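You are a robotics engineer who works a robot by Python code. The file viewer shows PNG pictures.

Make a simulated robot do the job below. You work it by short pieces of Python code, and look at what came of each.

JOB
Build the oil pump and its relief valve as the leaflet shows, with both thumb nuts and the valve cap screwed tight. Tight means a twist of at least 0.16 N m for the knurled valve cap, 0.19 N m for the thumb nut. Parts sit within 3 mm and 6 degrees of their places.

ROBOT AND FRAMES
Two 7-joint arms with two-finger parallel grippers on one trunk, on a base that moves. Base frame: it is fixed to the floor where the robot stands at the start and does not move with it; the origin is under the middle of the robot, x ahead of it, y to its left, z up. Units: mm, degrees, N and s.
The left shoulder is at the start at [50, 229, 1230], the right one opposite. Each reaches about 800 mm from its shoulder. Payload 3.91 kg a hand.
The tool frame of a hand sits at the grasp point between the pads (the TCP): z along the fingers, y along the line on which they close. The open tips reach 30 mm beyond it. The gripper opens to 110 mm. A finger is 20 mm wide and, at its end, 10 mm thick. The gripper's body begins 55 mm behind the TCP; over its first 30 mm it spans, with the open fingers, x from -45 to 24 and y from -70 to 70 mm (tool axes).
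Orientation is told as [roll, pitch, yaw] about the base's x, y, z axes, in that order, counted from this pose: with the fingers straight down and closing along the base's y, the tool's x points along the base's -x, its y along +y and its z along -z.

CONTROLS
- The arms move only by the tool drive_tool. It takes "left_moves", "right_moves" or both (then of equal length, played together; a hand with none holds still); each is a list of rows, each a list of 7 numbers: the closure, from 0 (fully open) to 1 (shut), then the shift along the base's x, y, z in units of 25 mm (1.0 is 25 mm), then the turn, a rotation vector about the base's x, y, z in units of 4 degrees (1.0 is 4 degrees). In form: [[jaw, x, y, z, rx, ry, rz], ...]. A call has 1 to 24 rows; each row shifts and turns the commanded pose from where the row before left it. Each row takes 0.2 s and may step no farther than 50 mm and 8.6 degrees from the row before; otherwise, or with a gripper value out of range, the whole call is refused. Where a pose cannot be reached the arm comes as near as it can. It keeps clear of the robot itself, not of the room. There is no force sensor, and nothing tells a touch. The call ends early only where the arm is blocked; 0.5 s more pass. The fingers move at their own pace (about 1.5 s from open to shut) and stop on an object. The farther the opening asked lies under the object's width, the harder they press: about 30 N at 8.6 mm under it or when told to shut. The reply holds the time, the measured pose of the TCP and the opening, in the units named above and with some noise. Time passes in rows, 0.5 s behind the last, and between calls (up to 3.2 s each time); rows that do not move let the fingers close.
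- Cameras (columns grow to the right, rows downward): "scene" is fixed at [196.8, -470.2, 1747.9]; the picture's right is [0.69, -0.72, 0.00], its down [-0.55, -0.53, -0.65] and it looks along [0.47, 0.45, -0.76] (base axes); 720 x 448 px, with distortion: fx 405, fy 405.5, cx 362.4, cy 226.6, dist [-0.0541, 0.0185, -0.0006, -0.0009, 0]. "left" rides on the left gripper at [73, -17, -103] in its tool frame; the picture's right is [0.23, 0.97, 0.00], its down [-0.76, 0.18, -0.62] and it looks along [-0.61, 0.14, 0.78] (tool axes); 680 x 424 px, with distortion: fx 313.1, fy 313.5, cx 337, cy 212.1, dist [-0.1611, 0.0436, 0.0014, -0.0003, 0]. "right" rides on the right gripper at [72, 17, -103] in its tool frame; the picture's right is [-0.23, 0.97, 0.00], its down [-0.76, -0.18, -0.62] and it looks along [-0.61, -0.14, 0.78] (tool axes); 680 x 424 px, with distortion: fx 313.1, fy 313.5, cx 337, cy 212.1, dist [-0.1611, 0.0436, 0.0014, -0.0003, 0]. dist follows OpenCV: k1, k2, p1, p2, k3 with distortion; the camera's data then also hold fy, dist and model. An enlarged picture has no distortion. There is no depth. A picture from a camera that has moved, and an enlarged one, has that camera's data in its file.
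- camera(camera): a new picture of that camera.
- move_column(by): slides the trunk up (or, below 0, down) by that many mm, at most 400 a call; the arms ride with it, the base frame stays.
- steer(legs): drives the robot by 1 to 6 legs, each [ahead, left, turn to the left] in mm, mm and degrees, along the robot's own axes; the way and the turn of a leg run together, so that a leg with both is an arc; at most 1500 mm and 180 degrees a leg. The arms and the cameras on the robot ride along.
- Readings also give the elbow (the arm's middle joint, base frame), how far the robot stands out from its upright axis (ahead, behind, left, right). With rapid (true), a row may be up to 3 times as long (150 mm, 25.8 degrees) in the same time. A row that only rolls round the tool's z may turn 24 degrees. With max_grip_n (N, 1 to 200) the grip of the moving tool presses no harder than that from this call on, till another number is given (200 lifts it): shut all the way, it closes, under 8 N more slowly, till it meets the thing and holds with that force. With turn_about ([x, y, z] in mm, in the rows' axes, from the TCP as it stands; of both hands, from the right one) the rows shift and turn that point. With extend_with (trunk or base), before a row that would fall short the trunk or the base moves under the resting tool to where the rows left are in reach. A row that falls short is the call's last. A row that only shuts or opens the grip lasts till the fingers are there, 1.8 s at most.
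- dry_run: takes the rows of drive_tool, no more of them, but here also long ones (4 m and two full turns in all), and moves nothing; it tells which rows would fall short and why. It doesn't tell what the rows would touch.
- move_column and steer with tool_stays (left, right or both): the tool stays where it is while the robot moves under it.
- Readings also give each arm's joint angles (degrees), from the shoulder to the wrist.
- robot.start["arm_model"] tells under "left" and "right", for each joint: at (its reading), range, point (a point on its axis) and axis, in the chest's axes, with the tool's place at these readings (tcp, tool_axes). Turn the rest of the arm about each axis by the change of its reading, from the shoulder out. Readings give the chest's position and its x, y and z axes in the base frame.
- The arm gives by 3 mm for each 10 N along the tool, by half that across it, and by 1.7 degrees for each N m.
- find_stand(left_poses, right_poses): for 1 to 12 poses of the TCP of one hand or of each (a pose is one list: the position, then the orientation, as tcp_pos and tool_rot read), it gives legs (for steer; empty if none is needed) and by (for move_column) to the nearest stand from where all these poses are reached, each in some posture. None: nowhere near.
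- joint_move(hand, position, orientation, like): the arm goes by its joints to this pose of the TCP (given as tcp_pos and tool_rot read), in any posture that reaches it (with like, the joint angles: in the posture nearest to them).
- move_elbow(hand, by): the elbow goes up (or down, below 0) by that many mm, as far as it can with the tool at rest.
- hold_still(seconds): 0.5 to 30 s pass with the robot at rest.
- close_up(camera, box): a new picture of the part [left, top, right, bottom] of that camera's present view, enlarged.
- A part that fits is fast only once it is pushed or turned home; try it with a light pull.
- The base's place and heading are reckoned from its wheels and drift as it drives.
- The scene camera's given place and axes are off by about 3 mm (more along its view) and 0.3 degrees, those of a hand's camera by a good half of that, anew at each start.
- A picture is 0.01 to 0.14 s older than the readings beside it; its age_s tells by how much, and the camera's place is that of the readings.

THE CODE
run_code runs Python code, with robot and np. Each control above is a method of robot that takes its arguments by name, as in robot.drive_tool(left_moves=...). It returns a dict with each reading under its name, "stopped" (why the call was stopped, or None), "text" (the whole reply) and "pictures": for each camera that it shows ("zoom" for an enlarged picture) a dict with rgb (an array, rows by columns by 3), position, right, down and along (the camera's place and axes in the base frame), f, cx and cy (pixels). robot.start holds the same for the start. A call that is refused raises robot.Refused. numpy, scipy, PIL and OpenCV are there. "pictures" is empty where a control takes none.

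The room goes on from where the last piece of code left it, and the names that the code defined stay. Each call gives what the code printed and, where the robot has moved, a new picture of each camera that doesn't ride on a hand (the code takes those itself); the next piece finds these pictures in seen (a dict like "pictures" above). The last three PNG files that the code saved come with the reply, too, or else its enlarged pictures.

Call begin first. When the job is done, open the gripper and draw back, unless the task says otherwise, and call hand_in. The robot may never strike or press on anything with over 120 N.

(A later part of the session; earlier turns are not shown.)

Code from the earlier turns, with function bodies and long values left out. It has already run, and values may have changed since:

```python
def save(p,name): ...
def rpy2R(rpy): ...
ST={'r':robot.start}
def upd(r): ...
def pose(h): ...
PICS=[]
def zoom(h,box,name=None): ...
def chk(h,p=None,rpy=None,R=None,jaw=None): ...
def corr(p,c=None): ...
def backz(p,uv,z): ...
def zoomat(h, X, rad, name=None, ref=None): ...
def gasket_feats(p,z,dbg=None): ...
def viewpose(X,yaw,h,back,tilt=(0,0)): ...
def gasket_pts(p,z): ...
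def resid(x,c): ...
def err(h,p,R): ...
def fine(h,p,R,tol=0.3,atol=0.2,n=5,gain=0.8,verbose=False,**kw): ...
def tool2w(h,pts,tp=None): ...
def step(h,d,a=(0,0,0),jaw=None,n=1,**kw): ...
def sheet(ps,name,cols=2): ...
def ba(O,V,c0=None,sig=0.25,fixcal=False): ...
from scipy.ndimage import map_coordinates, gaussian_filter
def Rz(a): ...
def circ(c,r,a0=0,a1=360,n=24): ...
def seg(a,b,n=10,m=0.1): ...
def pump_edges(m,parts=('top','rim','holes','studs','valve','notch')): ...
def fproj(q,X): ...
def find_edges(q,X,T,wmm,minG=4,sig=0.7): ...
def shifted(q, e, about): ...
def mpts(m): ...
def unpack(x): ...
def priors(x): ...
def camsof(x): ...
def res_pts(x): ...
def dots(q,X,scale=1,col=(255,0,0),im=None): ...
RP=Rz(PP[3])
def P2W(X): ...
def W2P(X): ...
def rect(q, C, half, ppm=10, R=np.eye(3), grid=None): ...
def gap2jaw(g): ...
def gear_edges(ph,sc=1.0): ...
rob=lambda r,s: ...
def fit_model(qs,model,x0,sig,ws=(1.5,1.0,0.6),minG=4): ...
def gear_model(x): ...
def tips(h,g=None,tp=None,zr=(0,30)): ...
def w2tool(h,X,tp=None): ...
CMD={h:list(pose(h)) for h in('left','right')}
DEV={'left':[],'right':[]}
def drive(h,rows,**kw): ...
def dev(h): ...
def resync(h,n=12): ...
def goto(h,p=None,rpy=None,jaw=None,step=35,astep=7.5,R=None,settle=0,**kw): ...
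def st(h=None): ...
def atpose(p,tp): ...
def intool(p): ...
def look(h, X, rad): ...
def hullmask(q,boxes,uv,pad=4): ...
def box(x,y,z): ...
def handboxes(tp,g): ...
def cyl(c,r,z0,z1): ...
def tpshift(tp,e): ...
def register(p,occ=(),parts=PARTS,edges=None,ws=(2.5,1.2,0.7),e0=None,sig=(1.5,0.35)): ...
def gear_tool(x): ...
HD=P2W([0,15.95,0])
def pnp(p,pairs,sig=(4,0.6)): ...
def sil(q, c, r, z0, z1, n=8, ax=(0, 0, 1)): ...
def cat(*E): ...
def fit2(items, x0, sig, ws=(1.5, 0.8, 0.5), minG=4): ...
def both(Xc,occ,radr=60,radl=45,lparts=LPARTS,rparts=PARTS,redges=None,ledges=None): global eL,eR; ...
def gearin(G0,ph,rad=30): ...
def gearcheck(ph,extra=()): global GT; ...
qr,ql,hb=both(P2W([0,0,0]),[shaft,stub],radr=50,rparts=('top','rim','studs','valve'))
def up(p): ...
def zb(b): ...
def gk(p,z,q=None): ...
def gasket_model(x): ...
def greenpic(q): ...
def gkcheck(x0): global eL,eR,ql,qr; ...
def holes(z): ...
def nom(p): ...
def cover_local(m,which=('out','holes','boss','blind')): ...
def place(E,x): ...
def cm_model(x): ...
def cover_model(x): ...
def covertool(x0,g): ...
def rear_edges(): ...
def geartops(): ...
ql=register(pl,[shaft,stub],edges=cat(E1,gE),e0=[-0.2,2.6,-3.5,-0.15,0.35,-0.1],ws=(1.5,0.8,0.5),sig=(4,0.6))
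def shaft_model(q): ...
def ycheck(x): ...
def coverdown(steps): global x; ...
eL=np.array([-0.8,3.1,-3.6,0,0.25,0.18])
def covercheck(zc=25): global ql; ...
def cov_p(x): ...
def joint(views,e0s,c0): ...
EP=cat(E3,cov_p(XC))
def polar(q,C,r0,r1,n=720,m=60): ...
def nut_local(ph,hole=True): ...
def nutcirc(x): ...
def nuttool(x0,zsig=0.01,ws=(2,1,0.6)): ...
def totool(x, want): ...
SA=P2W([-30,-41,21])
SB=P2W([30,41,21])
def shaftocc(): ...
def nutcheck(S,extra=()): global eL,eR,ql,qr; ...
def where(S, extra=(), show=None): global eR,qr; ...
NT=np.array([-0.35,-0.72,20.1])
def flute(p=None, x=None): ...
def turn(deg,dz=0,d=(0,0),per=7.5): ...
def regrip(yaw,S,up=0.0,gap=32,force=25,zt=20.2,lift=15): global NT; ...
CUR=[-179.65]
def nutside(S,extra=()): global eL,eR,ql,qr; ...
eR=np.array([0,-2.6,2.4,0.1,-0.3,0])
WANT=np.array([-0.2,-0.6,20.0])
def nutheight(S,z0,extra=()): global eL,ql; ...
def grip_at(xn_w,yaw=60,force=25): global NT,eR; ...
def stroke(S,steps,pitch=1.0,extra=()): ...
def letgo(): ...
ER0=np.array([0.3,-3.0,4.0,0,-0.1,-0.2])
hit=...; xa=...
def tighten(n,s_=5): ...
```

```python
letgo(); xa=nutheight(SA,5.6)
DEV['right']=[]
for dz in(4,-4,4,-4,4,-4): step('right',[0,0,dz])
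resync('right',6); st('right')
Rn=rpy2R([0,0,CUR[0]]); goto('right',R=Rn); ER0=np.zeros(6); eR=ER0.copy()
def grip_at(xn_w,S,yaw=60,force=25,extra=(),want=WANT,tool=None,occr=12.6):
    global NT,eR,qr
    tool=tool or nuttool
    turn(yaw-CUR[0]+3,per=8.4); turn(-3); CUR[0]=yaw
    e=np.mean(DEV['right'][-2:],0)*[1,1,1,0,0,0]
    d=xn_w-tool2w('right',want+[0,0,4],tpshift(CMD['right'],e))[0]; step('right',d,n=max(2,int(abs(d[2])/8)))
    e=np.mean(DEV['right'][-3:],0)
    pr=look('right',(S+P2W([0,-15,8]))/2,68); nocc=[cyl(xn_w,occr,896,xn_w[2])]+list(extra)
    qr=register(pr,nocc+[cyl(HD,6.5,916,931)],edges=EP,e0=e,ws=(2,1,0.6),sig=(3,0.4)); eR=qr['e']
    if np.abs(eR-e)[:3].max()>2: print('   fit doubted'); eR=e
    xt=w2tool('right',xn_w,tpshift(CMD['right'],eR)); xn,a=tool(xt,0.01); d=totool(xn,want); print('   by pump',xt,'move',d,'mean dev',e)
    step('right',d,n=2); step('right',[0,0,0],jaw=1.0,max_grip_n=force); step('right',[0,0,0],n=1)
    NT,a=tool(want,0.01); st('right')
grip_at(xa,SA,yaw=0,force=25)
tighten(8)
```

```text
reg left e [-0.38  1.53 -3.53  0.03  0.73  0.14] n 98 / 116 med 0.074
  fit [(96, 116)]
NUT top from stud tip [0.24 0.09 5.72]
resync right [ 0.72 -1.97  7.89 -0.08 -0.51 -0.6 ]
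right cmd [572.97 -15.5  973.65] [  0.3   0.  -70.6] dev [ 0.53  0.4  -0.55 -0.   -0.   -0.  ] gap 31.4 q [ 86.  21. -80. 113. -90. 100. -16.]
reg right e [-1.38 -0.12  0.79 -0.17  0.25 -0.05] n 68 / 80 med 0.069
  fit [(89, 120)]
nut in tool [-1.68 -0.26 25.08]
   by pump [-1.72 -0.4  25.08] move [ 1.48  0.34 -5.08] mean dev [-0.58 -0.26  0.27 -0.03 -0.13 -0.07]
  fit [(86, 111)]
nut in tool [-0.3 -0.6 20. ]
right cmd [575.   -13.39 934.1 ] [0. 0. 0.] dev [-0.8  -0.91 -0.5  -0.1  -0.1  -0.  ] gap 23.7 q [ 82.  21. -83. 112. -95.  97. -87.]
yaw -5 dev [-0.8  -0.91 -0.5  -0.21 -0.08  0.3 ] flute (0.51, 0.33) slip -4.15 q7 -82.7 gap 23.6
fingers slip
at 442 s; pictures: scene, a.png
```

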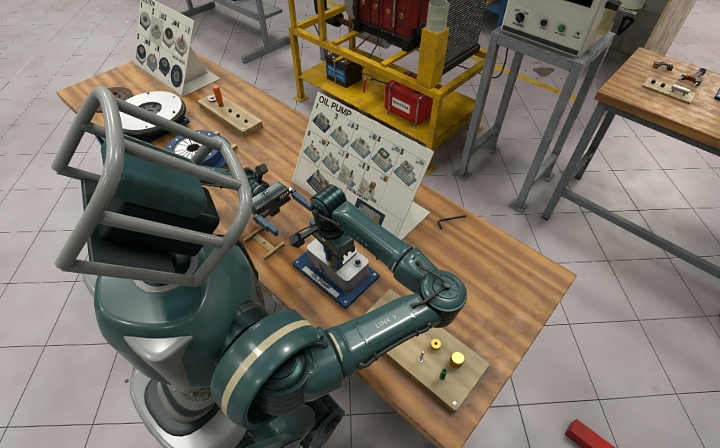

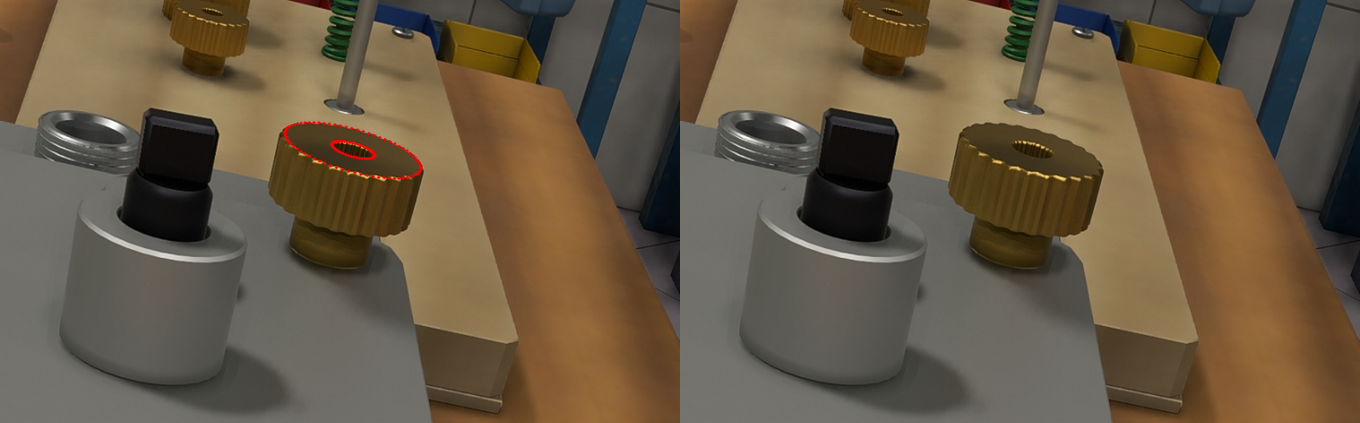

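```python
def tighten(n,s_=5,stopdev=0.75):
    f0=flute()[0]; tot=0; ns=0
    for i in range(n):
        turn(-s_); CUR[0]-=s_; f=flute(); dv=dev('right'); slip=(f[0]-f0+10)%15-10; f0=f[0]; tot+=slip
        print('yaw',round(CUR[0],1),'dev',dv,'flute',f,'slip',round(slip,2),'q7',ST['r']['right_joint angles'][6],'gap',ST['r']['right_finger_gap'])
        ns=ns+1 if abs(slip)>0.8*s_ else 0
        if ns>=3: print('fingers slip'); break
        if dv[5]>stopdev: print('twist reached'); break
tighten(8); save(PICS[-1],'a.png')
```

```text
yaw -10 dev [-0.9  -0.91 -0.5  -0.12 -0.08 -0.  ] flute (12.27, 0.35) slip -3.25 q7 -77.5 gap 23.3
yaw -15 dev [-0.8  -0.91 -0.5  -0.22 -0.05  0.1 ] flute (11.43, 0.35) slip -0.84 q7 -72.6 gap 23.3
yaw -20 dev [-0.8  -0.91 -0.5  -0.19  0.07 -0.  ] flute (11.1, 0.34) slip -0.33 q7 -67.5 gap 23.3
yaw -25 dev [-0.6  -0.81 -0.5  -0.4   0.08 -0.1 ] flute (10.8, 0.34) slip -0.3 q7 -62.6 gap 23.4
yaw -30 dev [-0.6  -0.91 -0.5  -0.31  0.06  0.5 ] flute (10.51, 0.34) slip -0.29 q7 -58.1 gap 23.6
yaw -35 dev [-0.6  -0.91 -0.5  -0.25  0.17  0.1 ] flute (10.46, 0.33) slip -0.05 q7 -52.8 gap 23.6
yaw -40 dev [-0.6  -0.91 -0.5  -0.23  0.19  0.4 ] flute (10.38, 0.34) slip -0.08 q7 -48.1 gap 23.5
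yaw -45 dev [-0.5  -0.91 -0.6  -0.28  0.14  0.1 ] flute (9.92, 0.33) slip -0.46 q7 -42.9 gap 23.5
at 446 s; pictures: scene, a.png
```

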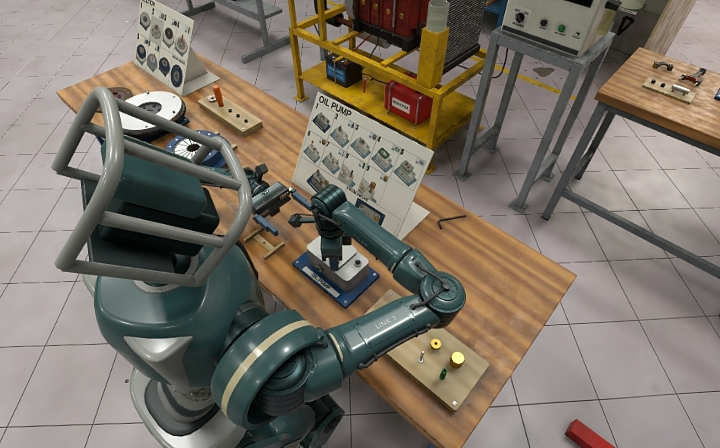

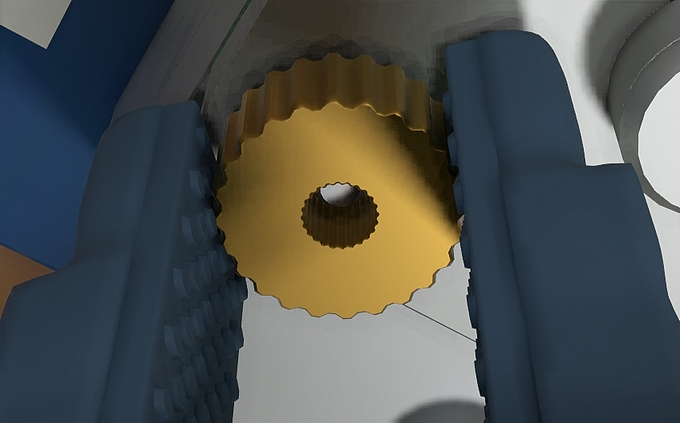

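```python
tighten(20); save(PICS[-1],'a.png')
```

```text
yaw -50 dev [-0.1  -1.41 -0.1  -0.33  0.24  0.4 ] flute (9.38, 0.32) slip -0.54 q7 -38.1 gap 23.5
yaw -55 dev [-0.3  -1.41 -0.1  -0.2   0.11  0.2 ] flute (6.26, 0.33) slip -3.12 q7 -33.1 gap 23.6
yaw -60 dev [-0.5  -0.91 -0.1  -0.29  0.3  -0.  ] flute (1.38, 0.33) slip -4.88 q7 -27.8 gap 23.8
yaw -65 dev [-0.3  -0.71 -0.4  -0.08  0.18  0.2 ] flute (11.64, 0.23) slip -4.74 q7 -22.9 gap 23.8
yaw -70 dev [ 0.   -1.01 -0.4  -0.01  0.32 -0.4 ] flute (6.93, 0.33) slip -4.71 q7 -17.6 gap 23.5
fingers slip
at 449 s; pictures: scene, a.png
```

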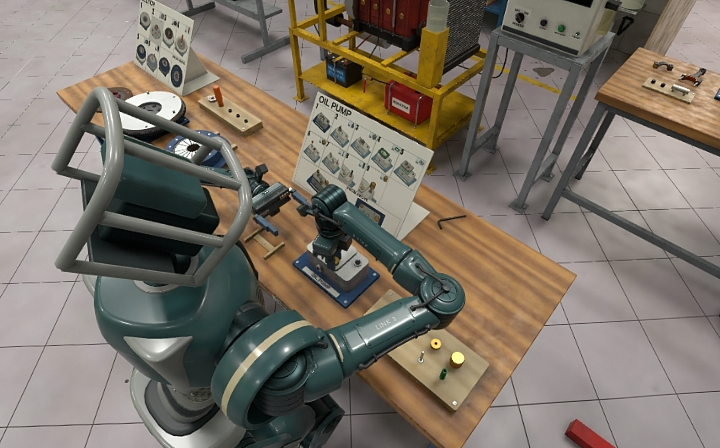

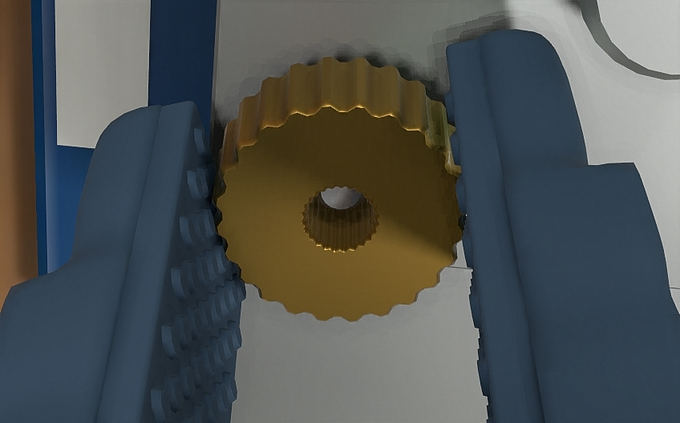

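```python
step('right',[0,0,0],jaw=gap2jaw(30)); step('right',[0,0,0],n=2); st('right')
step('right',[0,0,0],jaw=1.0,max_grip_n=200); step('right',[0,0,0],n=2); st('right')
tighten(14); save(PICS[-1],'a.png')
```

```text
right cmd [575.   -13.39 934.1 ] [  0.   0. -70.] dev [-0.4   0.79  0.5   0.21  0.29  0.  ] gap 29.9 q [ 80.  20. -81. 112. -96.  98. -18.]
right cmd [575.   -13.39 934.1 ] [  0.   0. -70.] dev [-0.6   0.19  0.    0.21  0.29  0.  ] gap 23.6 q [ 80.  20. -81. 112. -96.  98. -18.]
yaw -75 dev [-0.4  -0.21  0.   -0.1   0.39 -0.2 ] flute (1.68, 0.34) slip -4.63 q7 -12.9 gap 23.4
yaw -80 dev [-0.4   0.39  0.    0.01  0.51  0.5 ] flute (12.2, 0.22) slip -4.48 q7 -8.5 gap 23.3
yaw -85 dev [-0.4   0.39  0.    0.15  0.52  0.5 ] flute (10.3, 0.09) slip -1.9 q7 -3.5 gap 23.3
yaw -90 dev [-0.4   0.39  0.   -0.    0.1   0.3 ] flute (9.53, 0.18) slip -0.77 q7 1.8 gap 23.3
yaw -95 dev [-0.3   0.39  0.    0.03  0.3   0.4 ] flute (9.53, 0.19) slip 0.0 q7 6.6 gap 23.3
yaw -100 dev [-0.3   0.29  0.    0.02  0.1   0.3 ] flute (9.4, 0.19) slip -0.13 q7 11.8 gap 23.3
yaw -105 dev [-0.2   0.29  0.    0.03  0.1   0.5 ] flute (9.18, 0.22) slip -0.22 q7 16.6 gap 23.3
yaw -110 dev [-0.1   0.29  0.    0.22  0.03  0.4 ] flute (8.75, 0.23) slip -0.43 q7 21.6 gap 23.3
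yaw -115 dev [-0.1   0.29  0.    0.13  0.05  0.4 ] flute (8.53, 0.22) slip -0.22 q7 26.6 gap 23.3
yaw -120 dev [-0.8  -0.21  0.2   0.14  0.04  0.2 ] flute (3.54, 0.19) slip -4.99 q7 31.8 gap 24.0
yaw -125 dev [-0.7  -0.21  0.2   0.14  0.02  0.  ] flute (13.76, 0.14) slip -4.78 q7 36.9 gap 24.1
yaw -130 dev [-0.7  -0.31  0.2   0.14  0.01 -0.2 ] flute (9.32, 0.16) slip -4.44 q7 42.1 gap 24.1
fingers slip
at 457 s; pictures: scene, a.png
```

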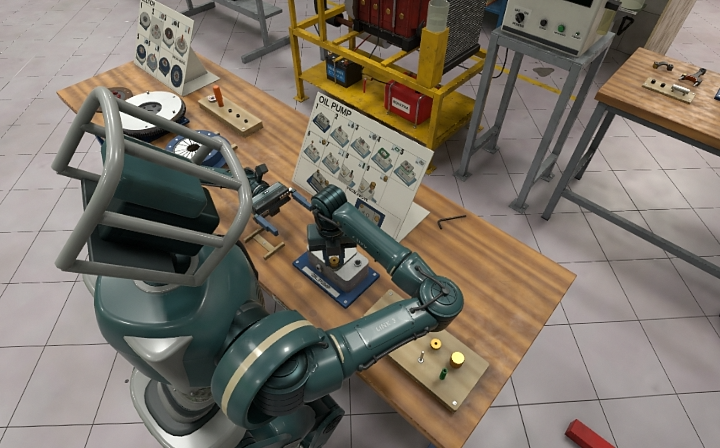

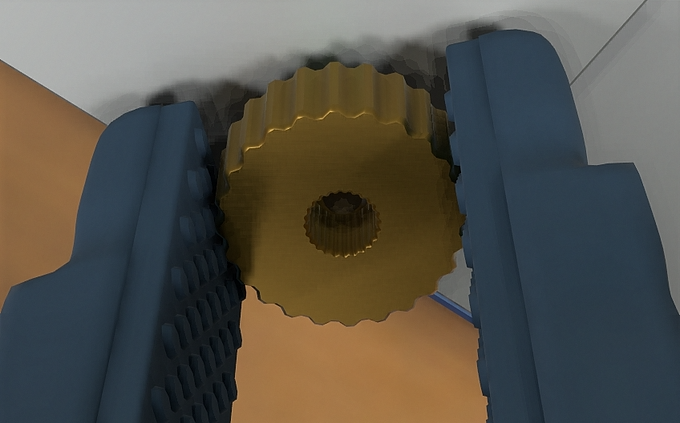

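```python
def springback(S,box_=[170,0,510,212]):
    # turn of the hand between load and release, from the still things in its picture
    a=zoom('right',box_); da=dev('right'); g=ST['r']['right_finger_gap']
    step('right',[0,0,0],jaw=gap2jaw(g+7)); step('right',[0,0,0],n=3); b=zoom('right',box_); db=dev('right')
    for p in(a,b): p['cmd']=(CMD['right'][0].copy(),CMD['right'][1].copy()); p['gap']=g+7; p['sm']=gaussian_filter(np.asarray(p['rgb'],float),(0.7,0.7,0))
    occ=[cyl(S,15,896,S[2]+22),cyl(HD,6.5,916,931)]
    qa=register(a,occ,edges=EP,e0=da,ws=(2,1,0.6),sig=(3,0.6)); qb=register(b,occ,edges=EP,e0=qa['e'],ws=(1.5,1,0.6),sig=(3,0.6))
    print('spring-back: camera',round(qa['e'][5]-qb['e'][5],2),'deg; readings',round(da[5]-db[5],2),'deg'); sheet([dots(qa,qa['used']),dots(qb,qb['used'])],'a.png')
f0=flute()[0]
for i in range(14):
    turn(-3); CUR[0]-=3; f=flute(); dv=dev('right'); slip=(f[0]-f0+10)%15-10; f0=f[0]
    print('yaw',round(CUR[0],1),'devyaw',round(dv[5],2),'flute',f,'slip',round(slip,2),'gap',ST['r']['right_finger_gap'])
    if dv[5]>=0.45: break
springback(SA)
```

```text
yaw -133 devyaw 0.0 flute (6.03, 0.15) slip -3.27 gap 23.7
yaw -136 devyaw -0.1 flute (2.44, 0.1) slip -3.59 gap 23.7
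yaw -139 devyaw -0.0 flute (14.73, 0.12) slip -2.71 gap 23.0
yaw -142 devyaw 0.5 flute (12.77, 0.16) slip -1.96 gap 23.0
reg right e [-0.57 -0.8   0.64  0.02 -0.12  0.98] n 102 / 113 med 0.037
reg right e [-0.61 -0.81  0.59 -0.   -0.11 -0.04] n 104 / 113 med 0.049
spring-back: camera 1.02 deg; readings 0.7 deg
at 461 s; pictures: scene, a.png
```

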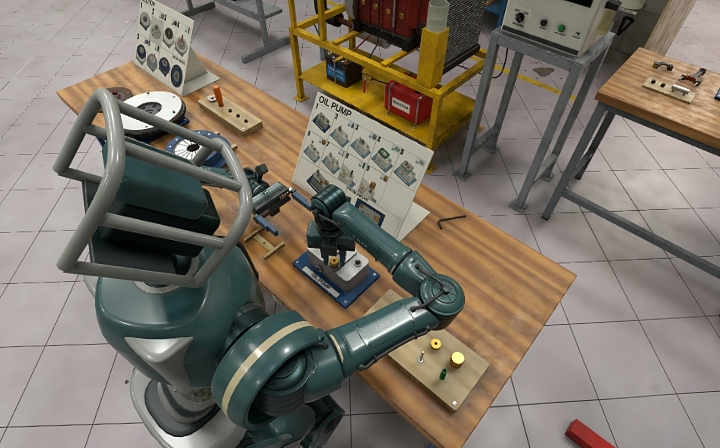

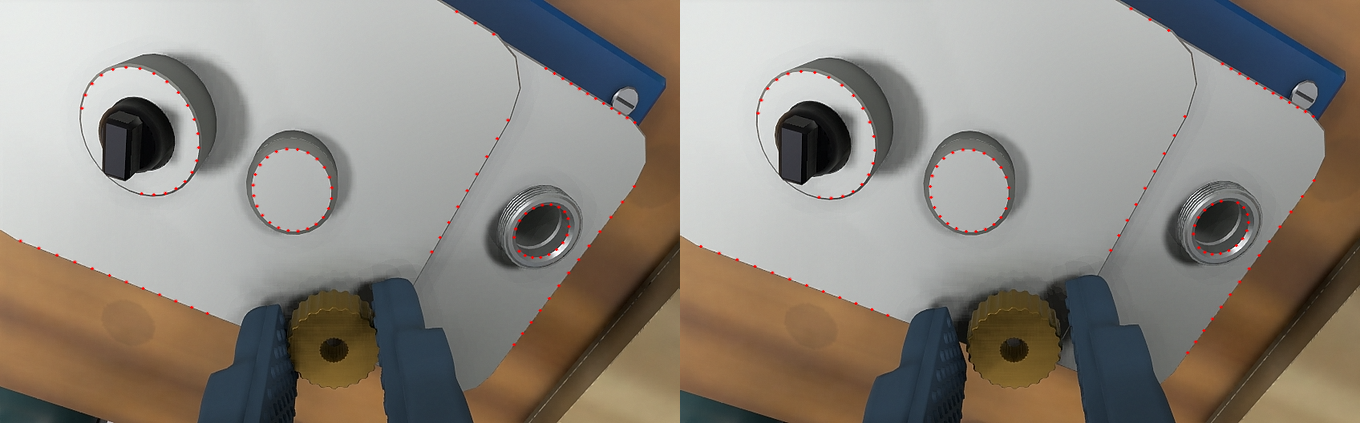

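```python
step('right',[0,0,45],n=5); xa=nutheight(SA,5.5); XA=xa.copy(); nutA=cyl(XA,12.6,896,XA[2])
turn(-CUR[0],per=8.4); CUR[0]=0
r=upd(robot.move_elbow(hand='right',by=70)); print(r['right_elbow'],r['stopped']); st('right')
def enow(n=3): return np.mean(DEV['right'][-n:],0)
def sync():
    DEV['right']=[]
    for dz in(4,-4,4,-4): step('right',[0,0,dz])
    resync('right',4)
N2=np.array([601,-322.5,855.5])
goto('right',[600,-200,990],[0,0,0],jaw=gap2jaw(40)); goto('right',[N2[0],N2[1],930]); sync(); goto('right',[N2[0],N2[1],895],[0,0,0],step=10)
xn,a=nuttool([0,-0.6,39.5+enow()[2]],0.01,ws=(3,2,1,0.6)); d=totool(xn,[-0.2,-0.6,20]); step('right',d,n=4); st('right')
xn,b=nuttool([-0.2,-0.6,20],0.01); sheet([a,b],'b.png')
```

```text
reg left e [-0.85  1.38 -3.69  0.03  0.72  0.19] n 96 / 111 med 0.072
  fit [(96, 116)]
NUT top from stud tip [0.18 0.1  5.6 ]
[562.2, -310.0, 1192.7] None
right cmd [575.   -13.39 979.1 ] [0. 0. 0.] dev [ 0.1  -0.71  0.3  -0.2   0.   -0.3 ] gap 30.2 q [103.  21. -95. 112. -79.  85. -88.]
resync right [-0.2   0.08 -0.15 -0.22  0.   -0.32]
  fit [(82, 120)]
nut in tool [ 0.35 -0.72 39.17]
right cmd [ 600.45 -322.62  875.83] [-0.  0. -0.] dev [-0.25 -0.68  1.57 -0.2   0.1   0.1 ] gap 40.1 q [  91.   74. -103.  118.  -96.   79. -134.]
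  fit [(95, 120)]
nut in tool [ 1.26 -0.26 20.  ]
at 474 s; pictures: scene, a.png, b.png
```

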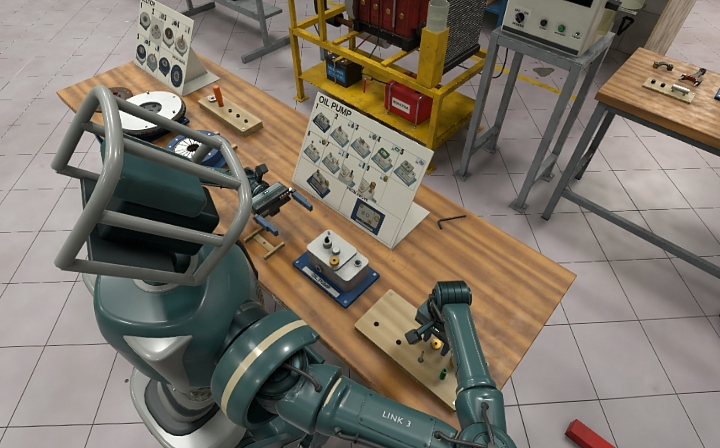

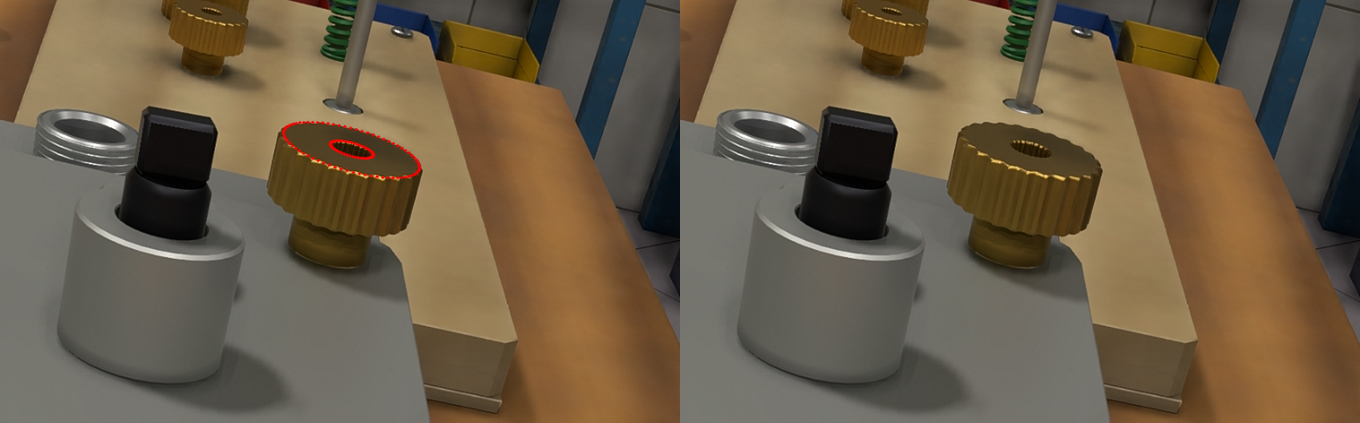

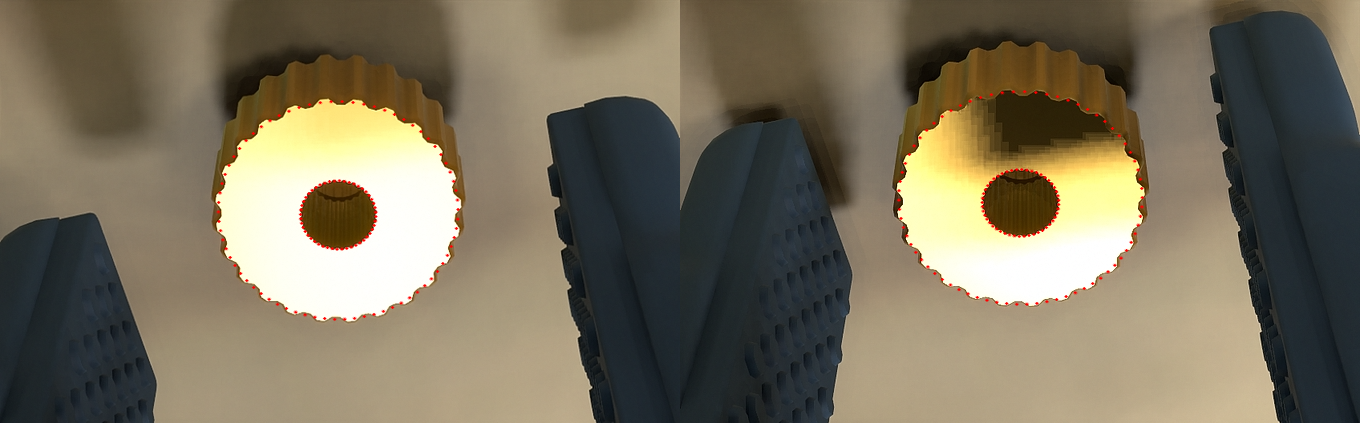

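```python
step('right',totool(xn,[0,-0.6,20])); step('right',[0,0,0],jaw=1.0,max_grip_n=25); step('right',[0,0,0],n=2); st('right')
step('right',[0,0,25],n=5); NT,a=nuttool([0,-0.6,20],0.01)
goto('right',[605,-300,1000],step=20); goto('right',[SB[0],SB[1],1000],[0,0,62],step=25); CUR[0]=62; goto('right',[SB[0],SB[1],954],step=8,settle=1); st('right')
def nutboth(S,extra=()):
    global eR,eL,qr,ql,NT
    e=enow(2); n0=tool2w('right',NT,tpshift(CMD['right'],e))[0]; nocc=[cyl(n0,12.6,n0[2]-10,n0[2]),cyl(n0,7.5,n0[2]-18,n0[2])]+list(extra)
    pr=look('right',(S+P2W([0,-15,8]))/2,72); pl=look('left',P2W([0,0,18]),48)
    qr=register(pr,nocc+[cyl(HD,6.5,916,931)],edges=EP,e0=e,ws=(2,1,0.6),sig=(3,0.4)); eR=qr['e']; hb=handboxes(qr['tp'],pr['gap'])
    ql=register(pl,nocc+hb+[cyl(HD,6.5,916,931),cyl(HD,10.5,897,912)],edges=EP,e0=eL,ws=(1.8,1,0.6),sig=(4,0.6)); eL=ql['e']
    n0=tool2w('right',NT,qr['tp'])[0]; print('nut top by right cam, from stud tip',(n0-S)@RP)
    zq=atpose(look('left',S+[0,0,8],20),ql['tp'])
    def collar(x): return cat(sil(zq,x,7,x[2]-17.3,x[2]-14,5),circ(x-[0,0,18],6.9,30,150,12))
    x=fit2([(zq,collar,[])],n0,[1,0.01,1.5],ws=(1.5,0.8,0.5)); print('collar by left cam',(x-S)@RP)
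    sheet([dots(ql,ql['used']),dots(qr,qr['used']),dots(zq,sil(zq,S,3,S[2]-12,S[2],8)[0],1,(0,255,0),dots(zq,collar(x)[0],1,(0,255,255))),zq],'a.png'); return n0,x
n0,nl=nutboth(SB,[nutA])
```

```text
right cmd [ 599.2  -322.29  875.83] [-0.  0. -0.] dev [1.2  0.09 1.47 0.1  0.3  0.1 ] gap 23.7 q [  91.   74. -103.  118.  -95.   79. -135.]
  fit [(89, 112)]
nut in tool [ 0.12 -0.49 20.  ]
right cmd [631.67  68.89 954.  ] [-0.  0. 62.] dev [ 0.73 -0.69 -1.2  -0.    0.    0.  ] gap 23.7 q [  96.    5.  -95.   87.  -84.   86. -158.]
reg right e [-0.39  0.04 -0.3  -0.11  0.19  0.22] n 76 / 86 med 0.095
reg left e [-0.83  2.54 -3.8  -0.01  0.35  0.15] n 68 / 73 med 0.036
nut top by right cam, from stud tip [-0.08 -0.33 24.54]
  fit [(17, 19)]
collar by left cam [-0.07 -0.34 24.29]
at 484 s; pictures: scene, a.png
```

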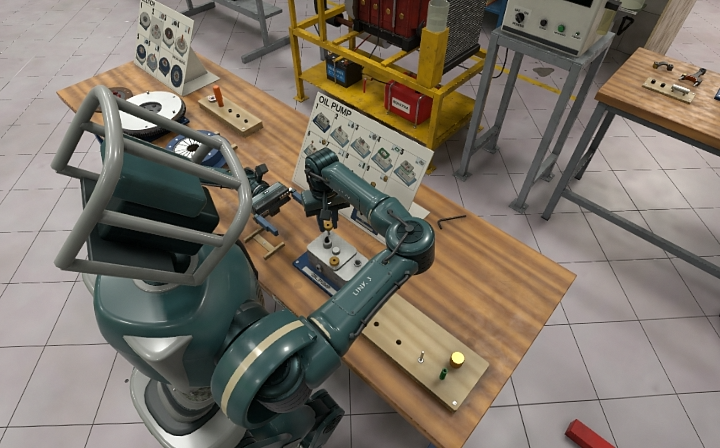

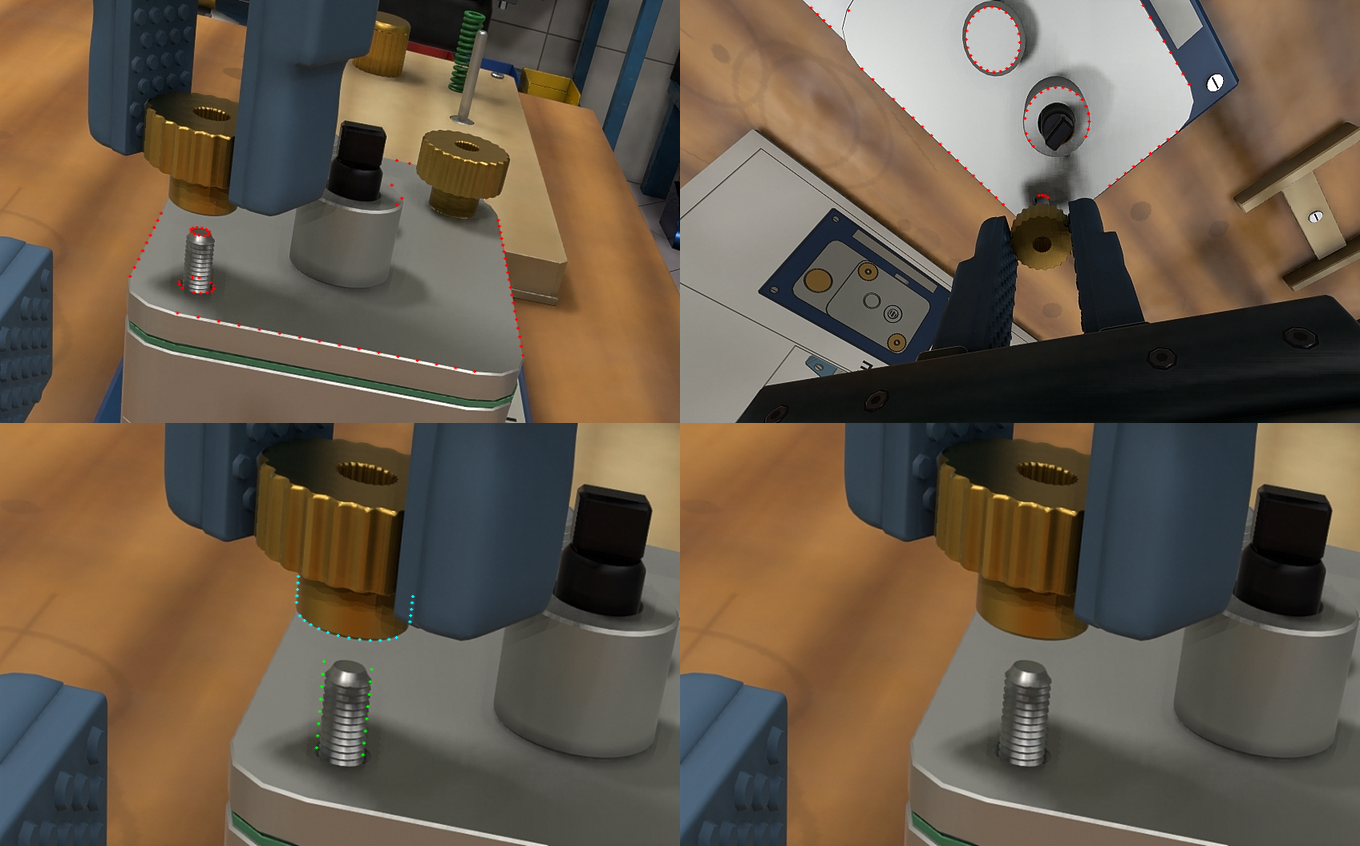

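```python
step('right',[0,0.3,-8],n=5); st('right'); n0,nl=nutboth(SB,[nutA])
v=(n0-SB)@RP
if v[2]<18.3 and abs(v[:2]).max()<0.9:
    step('right',[-v[0]*0.7,-v[1]*0.7,-(v[2]-9.6)],n=5); st('right'); n0,nl=nutboth(SB,[nutA])
    step('right',[0,0,-1.5],n=2); st('right'); n0,nl=nutboth(SB,[nutA])
```

```text
right cmd [631.67  69.19 946.  ] [-0.  0. 62.] dev [ 1.93  0.41  0.3   0.09 -0.05  0.  ] gap 23.7 q [  96.    5.  -96.   87.  -84.   85. -158.]
reg right e [-0.48  0.77 -0.2  -0.28  0.16  0.22] n 72 / 81 med 0.051
reg left e [-0.79  2.49 -3.87 -0.03  0.45  0.13] n 54 / 57 med 0.039
nut top by right cam, from stud tip [-0.15  0.63 16.64]
  fit [(17, 17)]
collar by left cam [-0.02  0.63 16.53]
right cmd [631.77  68.75 938.96] [-0.  0. 62.] dev [ 0.43  0.95  0.44 -0.    0.    0.  ] gap 23.6 q [  95.    5.  -96.   87.  -85.   85. -158.]
reg right e [-0.63  0.87  0.21 -0.25  0.3   0.22] n 77 / 81 med 0.045
reg left e [-0.96  2.45 -3.87 -0.05  0.48  0.21] n 49 / 55 med 0.031
nut top by right cam, from stud tip [-0.25  0.31 10.02]
  fit [(17, 17)]
collar by left cam [-0.26  0.31  9.69]
right cmd [631.77  68.75 937.46] [-0.  0. 62.] dev [ 0.43  0.95  1.94  0.31 -0.05  0.2 ] gap 23.6 q [  95.    5.  -96.   87.  -85.   84. -158.]
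reg right e [-0.65  0.76  1.75 -0.1   0.23  0.26] n 73 / 81 med 0.07
reg left e [-1.01  2.43 -3.91 -0.06  0.39  0.2 ] n 48 / 52 med 0.026
nut top by right cam, from stud tip [-0.24  0.25 10.05]
  fit [(17, 17)]
collar by left cam [-0.3   0.26  9.72]
at 487 s; pictures: scene, a.png
```

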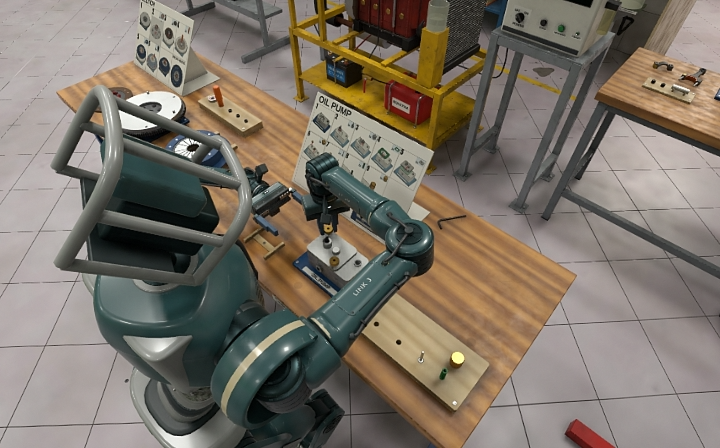

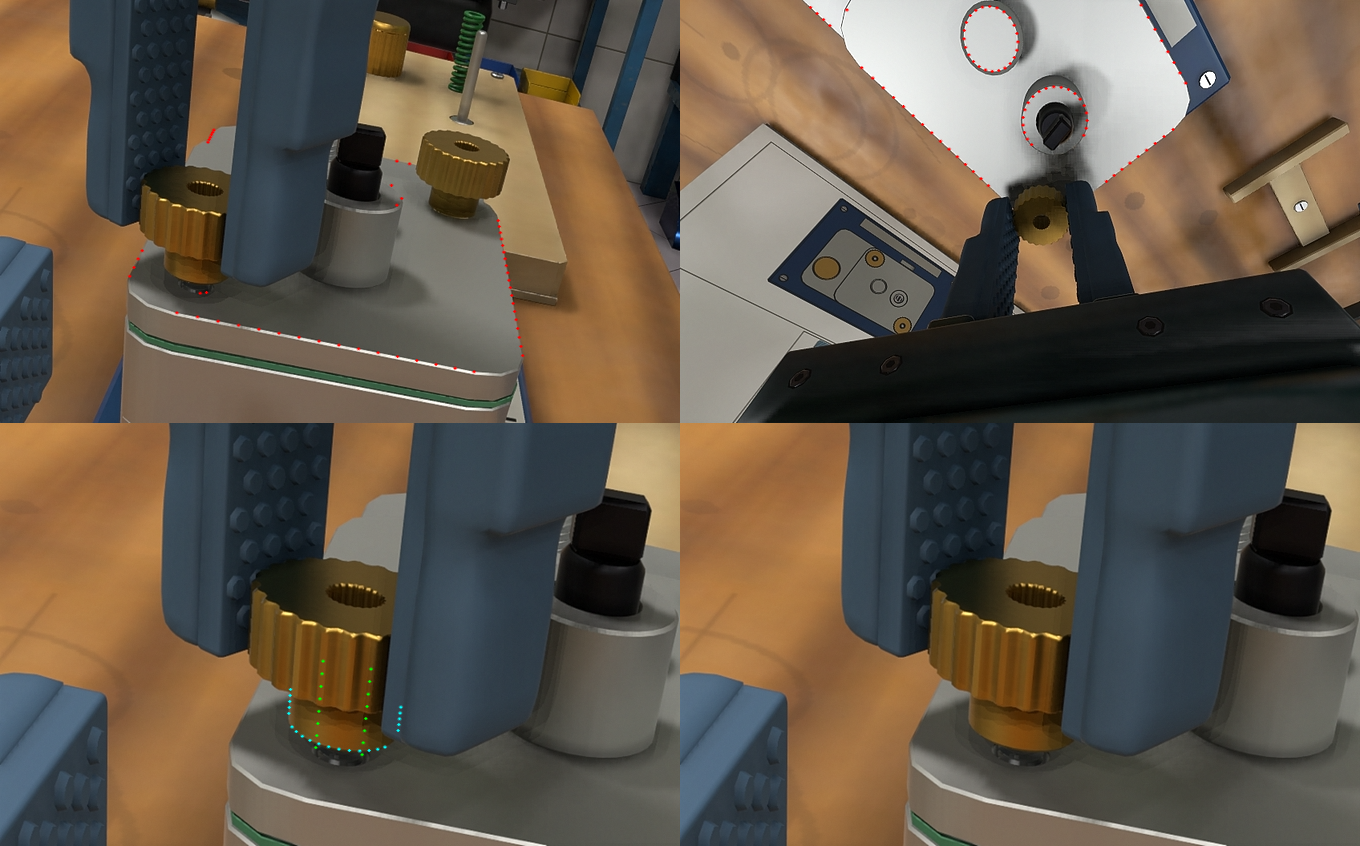

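```python
def stroke(S,steps,pitch=1.0,extra=()):
    f0=flute()[0]
    for s_ in steps:
        turn(-s_,-pitch*s_/360); CUR[0]-=s_; f=flute(); dv=dev('right'); slip=(f[0]-f0+7.5)%15-7.5
        print('  yaw',round(CUR[0],1),'dev',dv,'flute',f,'slip',round(slip,2),'gap',ST['r']['right_finger_gap']); f0=f[0]
        if abs(slip)>1.2: print('RESISTANCE'); return True
    return False
hit=stroke(SB,[40]*6)
letgo(); xb=nutheight(SB,9.1,[nutA])
if not hit:
    grip_at(xb,SB,60,25,[nutA]); hit=stroke(SB,[60]*4); letgo(); xb=nutheight(SB,xb[2]-SB[2]-0.67,[nutA])
```

```text
yaw 22 dev [0.53 0.95 1.95 0.02 0.22 0.1 ] flute (8.89, 0.33) slip 0.34 gap 23.6
  yaw -18 dev [ 0.53  0.95  1.96  0.03  0.1  -0.3 ] flute (9.03, 0.32) slip 0.14 gap 23.6
  yaw -58 dev [ 0.53  0.95  1.87  0.08  0.05 -0.1 ] flute (9.25, 0.31) slip 0.22 gap 23.6
  yaw -98 dev [ 0.43  0.95  1.88  0.09 -0.11 -0.1 ] flute (9.1, 0.31) slip -0.15 gap 23.6
  yaw -138 dev [ 0.93  0.65  3.09 -0.01 -0.14 -0.1 ] flute (9.28, 0.33) slip 0.18 gap 23.6
  yaw -178 dev [ 1.03  0.65  3.1  -0.2   0.09  0.  ] flute (9.43, 0.32) slip 0.15 gap 23.6
reg left e [-0.87  2.3  -4.19 -0.06  0.44  0.12] n 62 / 76 med 0.042
  fit [(98, 112)]
NUT top from stud tip [-0.12  0.1   8.49]
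reg right e [-0.18  0.39  0.96 -0.13  0.2   0.31] n 77 / 84 med 0.05
  fit [(76, 109)]
nut in tool [-1.42 -1.64 24.44]
   by pump [-0.95 -1.89 24.45] move [ 1.51  0.53 -4.44] mean dev [ 1.25  0.51  0.69 -0.13  0.03  0.07]
  fit [(71, 106)]
nut in tool [-1.09 -0.65 20.  ]
right cmd [631.21  69.3  936.7 ] [-0.  0. 60.] dev [ 0.99 -0.4   0.9  -0.09  0.05  0.2 ] gap 23.7 q [  94.    5.  -95.   87.  -85.   86. -156.]
  yaw 0 dev [ 0.79  0.    0.97  0.1   0.1  -0.  ] flute (7.52, 0.33) slip -0.12 gap 23.7
  yaw -60 dev [ 0.99 -0.4   1.54  0.14 -0.04 -0.1 ] flute (7.82, 0.33) slip 0.3 gap 23.7
  yaw -120 dev [ 1.39 -0.5   1.7   0.12 -0.19 -0.2 ] flute (9.01, 0.31) slip 1.19 gap 23.6
  yaw -180 dev [ 1.49 -0.8   1.77 -0.1  -0.3  -0.1 ] flute (9.51, 0.29) slip 0.5 gap 23.6
reg left e [-0.91  2.66 -3.82 -0.05  0.36  0.16] n 63 / 72 med 0.041
  fit [(100, 113)]
NUT top from stud tip [-0.13  0.1   7.86]
at 520 s; pictures: scene, a.png
```

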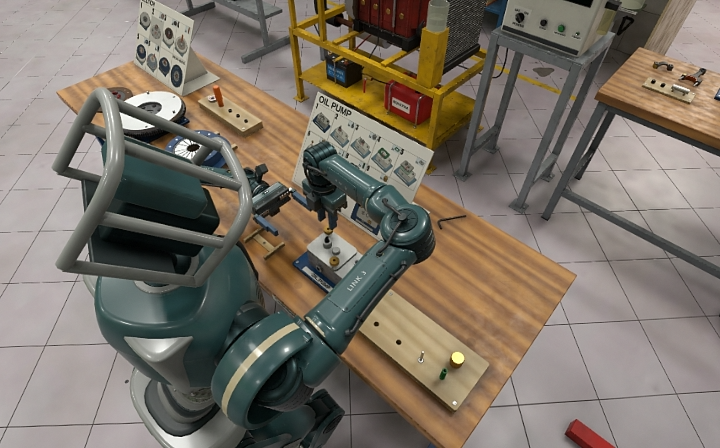

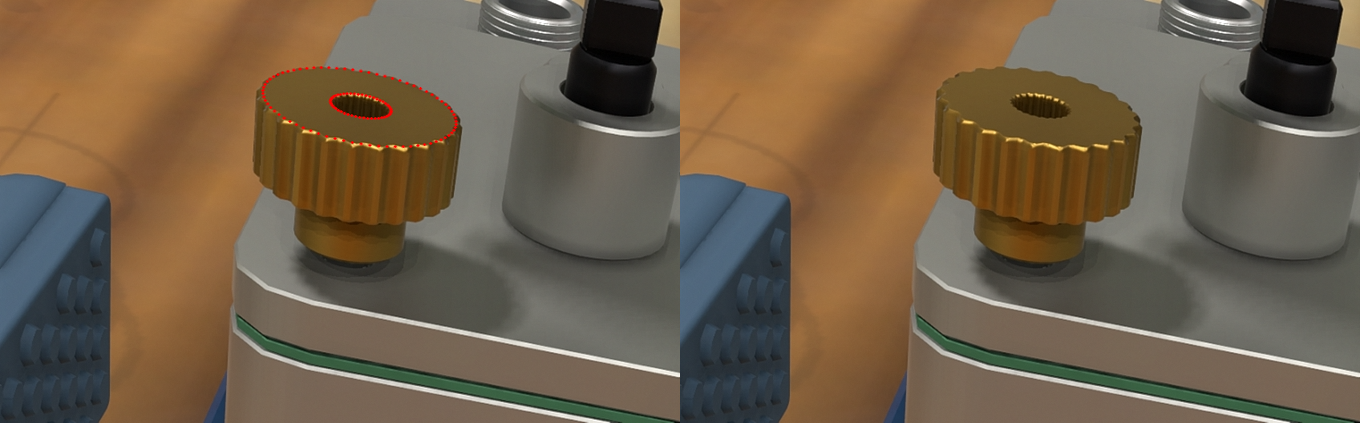

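```python
def stroke(S,steps,pitch=1.0,extra=()):
    f0=flute()[0]
    for s_ in steps:
        turn(-s_,-pitch*s_/360); CUR[0]-=s_; f=flute(); dv=dev('right'); slip=(f[0]-f0+10)%15-10
        print('  yaw',round(CUR[0],1),'dev',dv,'flute',f,'slip',round(slip,2),'gap',ST['r']['right_finger_gap']); f0=f[0]
        if slip<-1.5 or dv[5]>0.45: print('RESISTANCE'); return True
    return False
for k in range(3):
    grip_at(xb,SB,60,25,[nutA]); hit=stroke(SB,[60]*4 if k<2 else [30]*8); letgo(); xb=nutheight(SB,xb[2]-SB[2]-0.67,[nutA])
    if hit: break
```

```text
reg right e [-0.45  0.51  1.58  0.07  0.3   0.33] n 74 / 83 med 0.053
  fit [(76, 110)]
nut in tool [-1.21 -2.03 23.3 ]
   by pump [-0.84 -2.2  23.3 ] move [ 1.74  0.16 -3.3 ] mean dev [1.34 0.53 1.77 0.1  0.18 0.13]
  fit [(79, 107)]
nut in tool [-0.05 -0.59 20.  ]
right cmd [631.52  68.97 935.45] [-0.  0. 60.] dev [0.08 1.03 1.75 0.01 0.22 0.1 ] gap 23.7 q [  92.    5.  -92.   87.  -88.   88. -156.]
  yaw 0 dev [ 0.08  0.93  1.72  0.    0.   -0.2 ] flute (9.69, 0.31) slip -0.06 gap 23.7
  yaw -60 dev [-0.02  0.83  1.79  0.19 -0.12 -0.3 ] flute (10.11, 0.32) slip 0.42 gap 23.4
  yaw -120 dev [-0.22  0.83  1.75 -0.19 -0.12 -0.2 ] flute (9.93, 0.33) slip -0.18 gap 23.4
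  yaw -180 dev [ 1.88  1.23  1.42 -0.1   0.   -0.3 ] flute (10.0, 0.33) slip 0.07 gap 23.4
reg left e [-0.92  2.53 -3.86 -0.06  0.37  0.18] n 59 / 72 med 0.056
  fit [(103, 112)]
NUT top from stud tip [-0.12  0.1   7.16]
reg right e [-0.46  0.06  2.02  0.02  0.27  0.33] n 74 / 82 med 0.057
  fit [(75, 106)]
nut in tool [-1.26 -1.57 23.75]
   by pump [-0.87 -1.77 23.75] move [ 1.37  0.43 -3.75] mean dev [ 0.71 -0.26  2.06 -0.06  0.3   0.03]
  fit [(71, 95)]
nut in tool [-0.23 -0.65 20.  ]
right cmd [631.51  69.47 934.31] [-0.  0. 60.] dev [ 0.99 -0.67  2.39 -0.17  0.1   0.1 ] gap 23.4 q [  90.    5.  -90.   87.  -90.   90. -156.]
  yaw 0 dev [ 0.59  0.13  2.36  0.2   0.2  -0.1 ] flute (10.37, 0.31) slip -0.03 gap 23.4
  yaw -60 dev [ 0.39  0.03  2.42  0.05 -0.09  0.  ] flute (10.69, 0.32) slip 0.32 gap 23.4
  yaw -120 dev [ 0.19  0.13  2.39 -0.14 -0.04 -0.1 ] flute (10.49, 0.33) slip -0.2 gap 23.4
  yaw -180 dev [ 0.19  0.33  2.46 -0.1   0.1   0.  ] flute (10.56, 0.33) slip 0.07 gap 23.4
reg left e [-0.79  2.62 -3.83 -0.05  0.41  0.17] n 59 / 68 med 0.049
  fit [(99, 113)]
NUT top from stud tip [-0.04  0.1   6.49]
reg right e [-0.95 -0.14  3.39  0.07  0.35  0.37] n 75 / 82 med 0.059
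   fit doubted
  fit [(76, 105)]
nut in tool [-1.13 -2.35 24.21]
   by pump [-0.24 -0.48 24.21] move [ 1.98 -0.07 -4.21] mean dev [ 1.18 -0.54  3.17 -0.05  0.26  0.03]
  fit [(81, 105)]
nut in tool [-0.61 -0.62 20.  ]
right cmd [632.01  69.52 932.48] [-0.  0. 60.] dev [ 1.49  0.08  2.42 -0.07  0.27  0.1 ] gap 23.7 q [  88.    5.  -89.   87.  -92.   91. -156.]
  yaw 30 dev [ 1.39  0.08  2.4   0.11  0.41 -0.  ] flute (10.76, 0.33) slip 0.07 gap 23.7
  yaw 0 dev [ 1.19  0.28  2.39  0.   -0.1   0.  ] flute (10.81, 0.31) slip 0.05 gap 23.7
  yaw -30 dev [ 1.29  0.48  2.37  0.1   0.17 -0.1 ] flute (10.87, 0.34) slip 0.06 gap 23.7
  yaw -60 dev [ 0.19 -1.22  2.95  0.    0.   -0.2 ] flute (11.08, 0.33) slip 0.21 gap 23.7
  yaw -90 dev [ 0.29 -1.22  2.94  0.1  -0.1  -0.1 ] flute (10.8, 0.32) slip -0.28 gap 23.7
  yaw -120 dev [ 0.49 -1.22  3.02  0.   -0.    0.  ] flute (10.89, 0.33) slip 0.09 gap 23.7
  yaw -150 dev [ 0.69 -1.32  3.    0.09  0.05 -0.  ] flute (10.78, 0.35) slip -0.11 gap 23.7
  yaw -180 dev [ 0.69 -1.52  2.99  0.2  -0.1   0.  ] flute (10.92, 0.33) slip 0.14 gap 23.7
reg left e [-0.79  2.8  -3.7  -0.03  0.39  0.14] n 57 / 68 med 0.044
  fit [(98, 113)]
NUT top from stud tip [-0.01  0.1   5.88]
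at 584 s; pictures: scene, a.png
```

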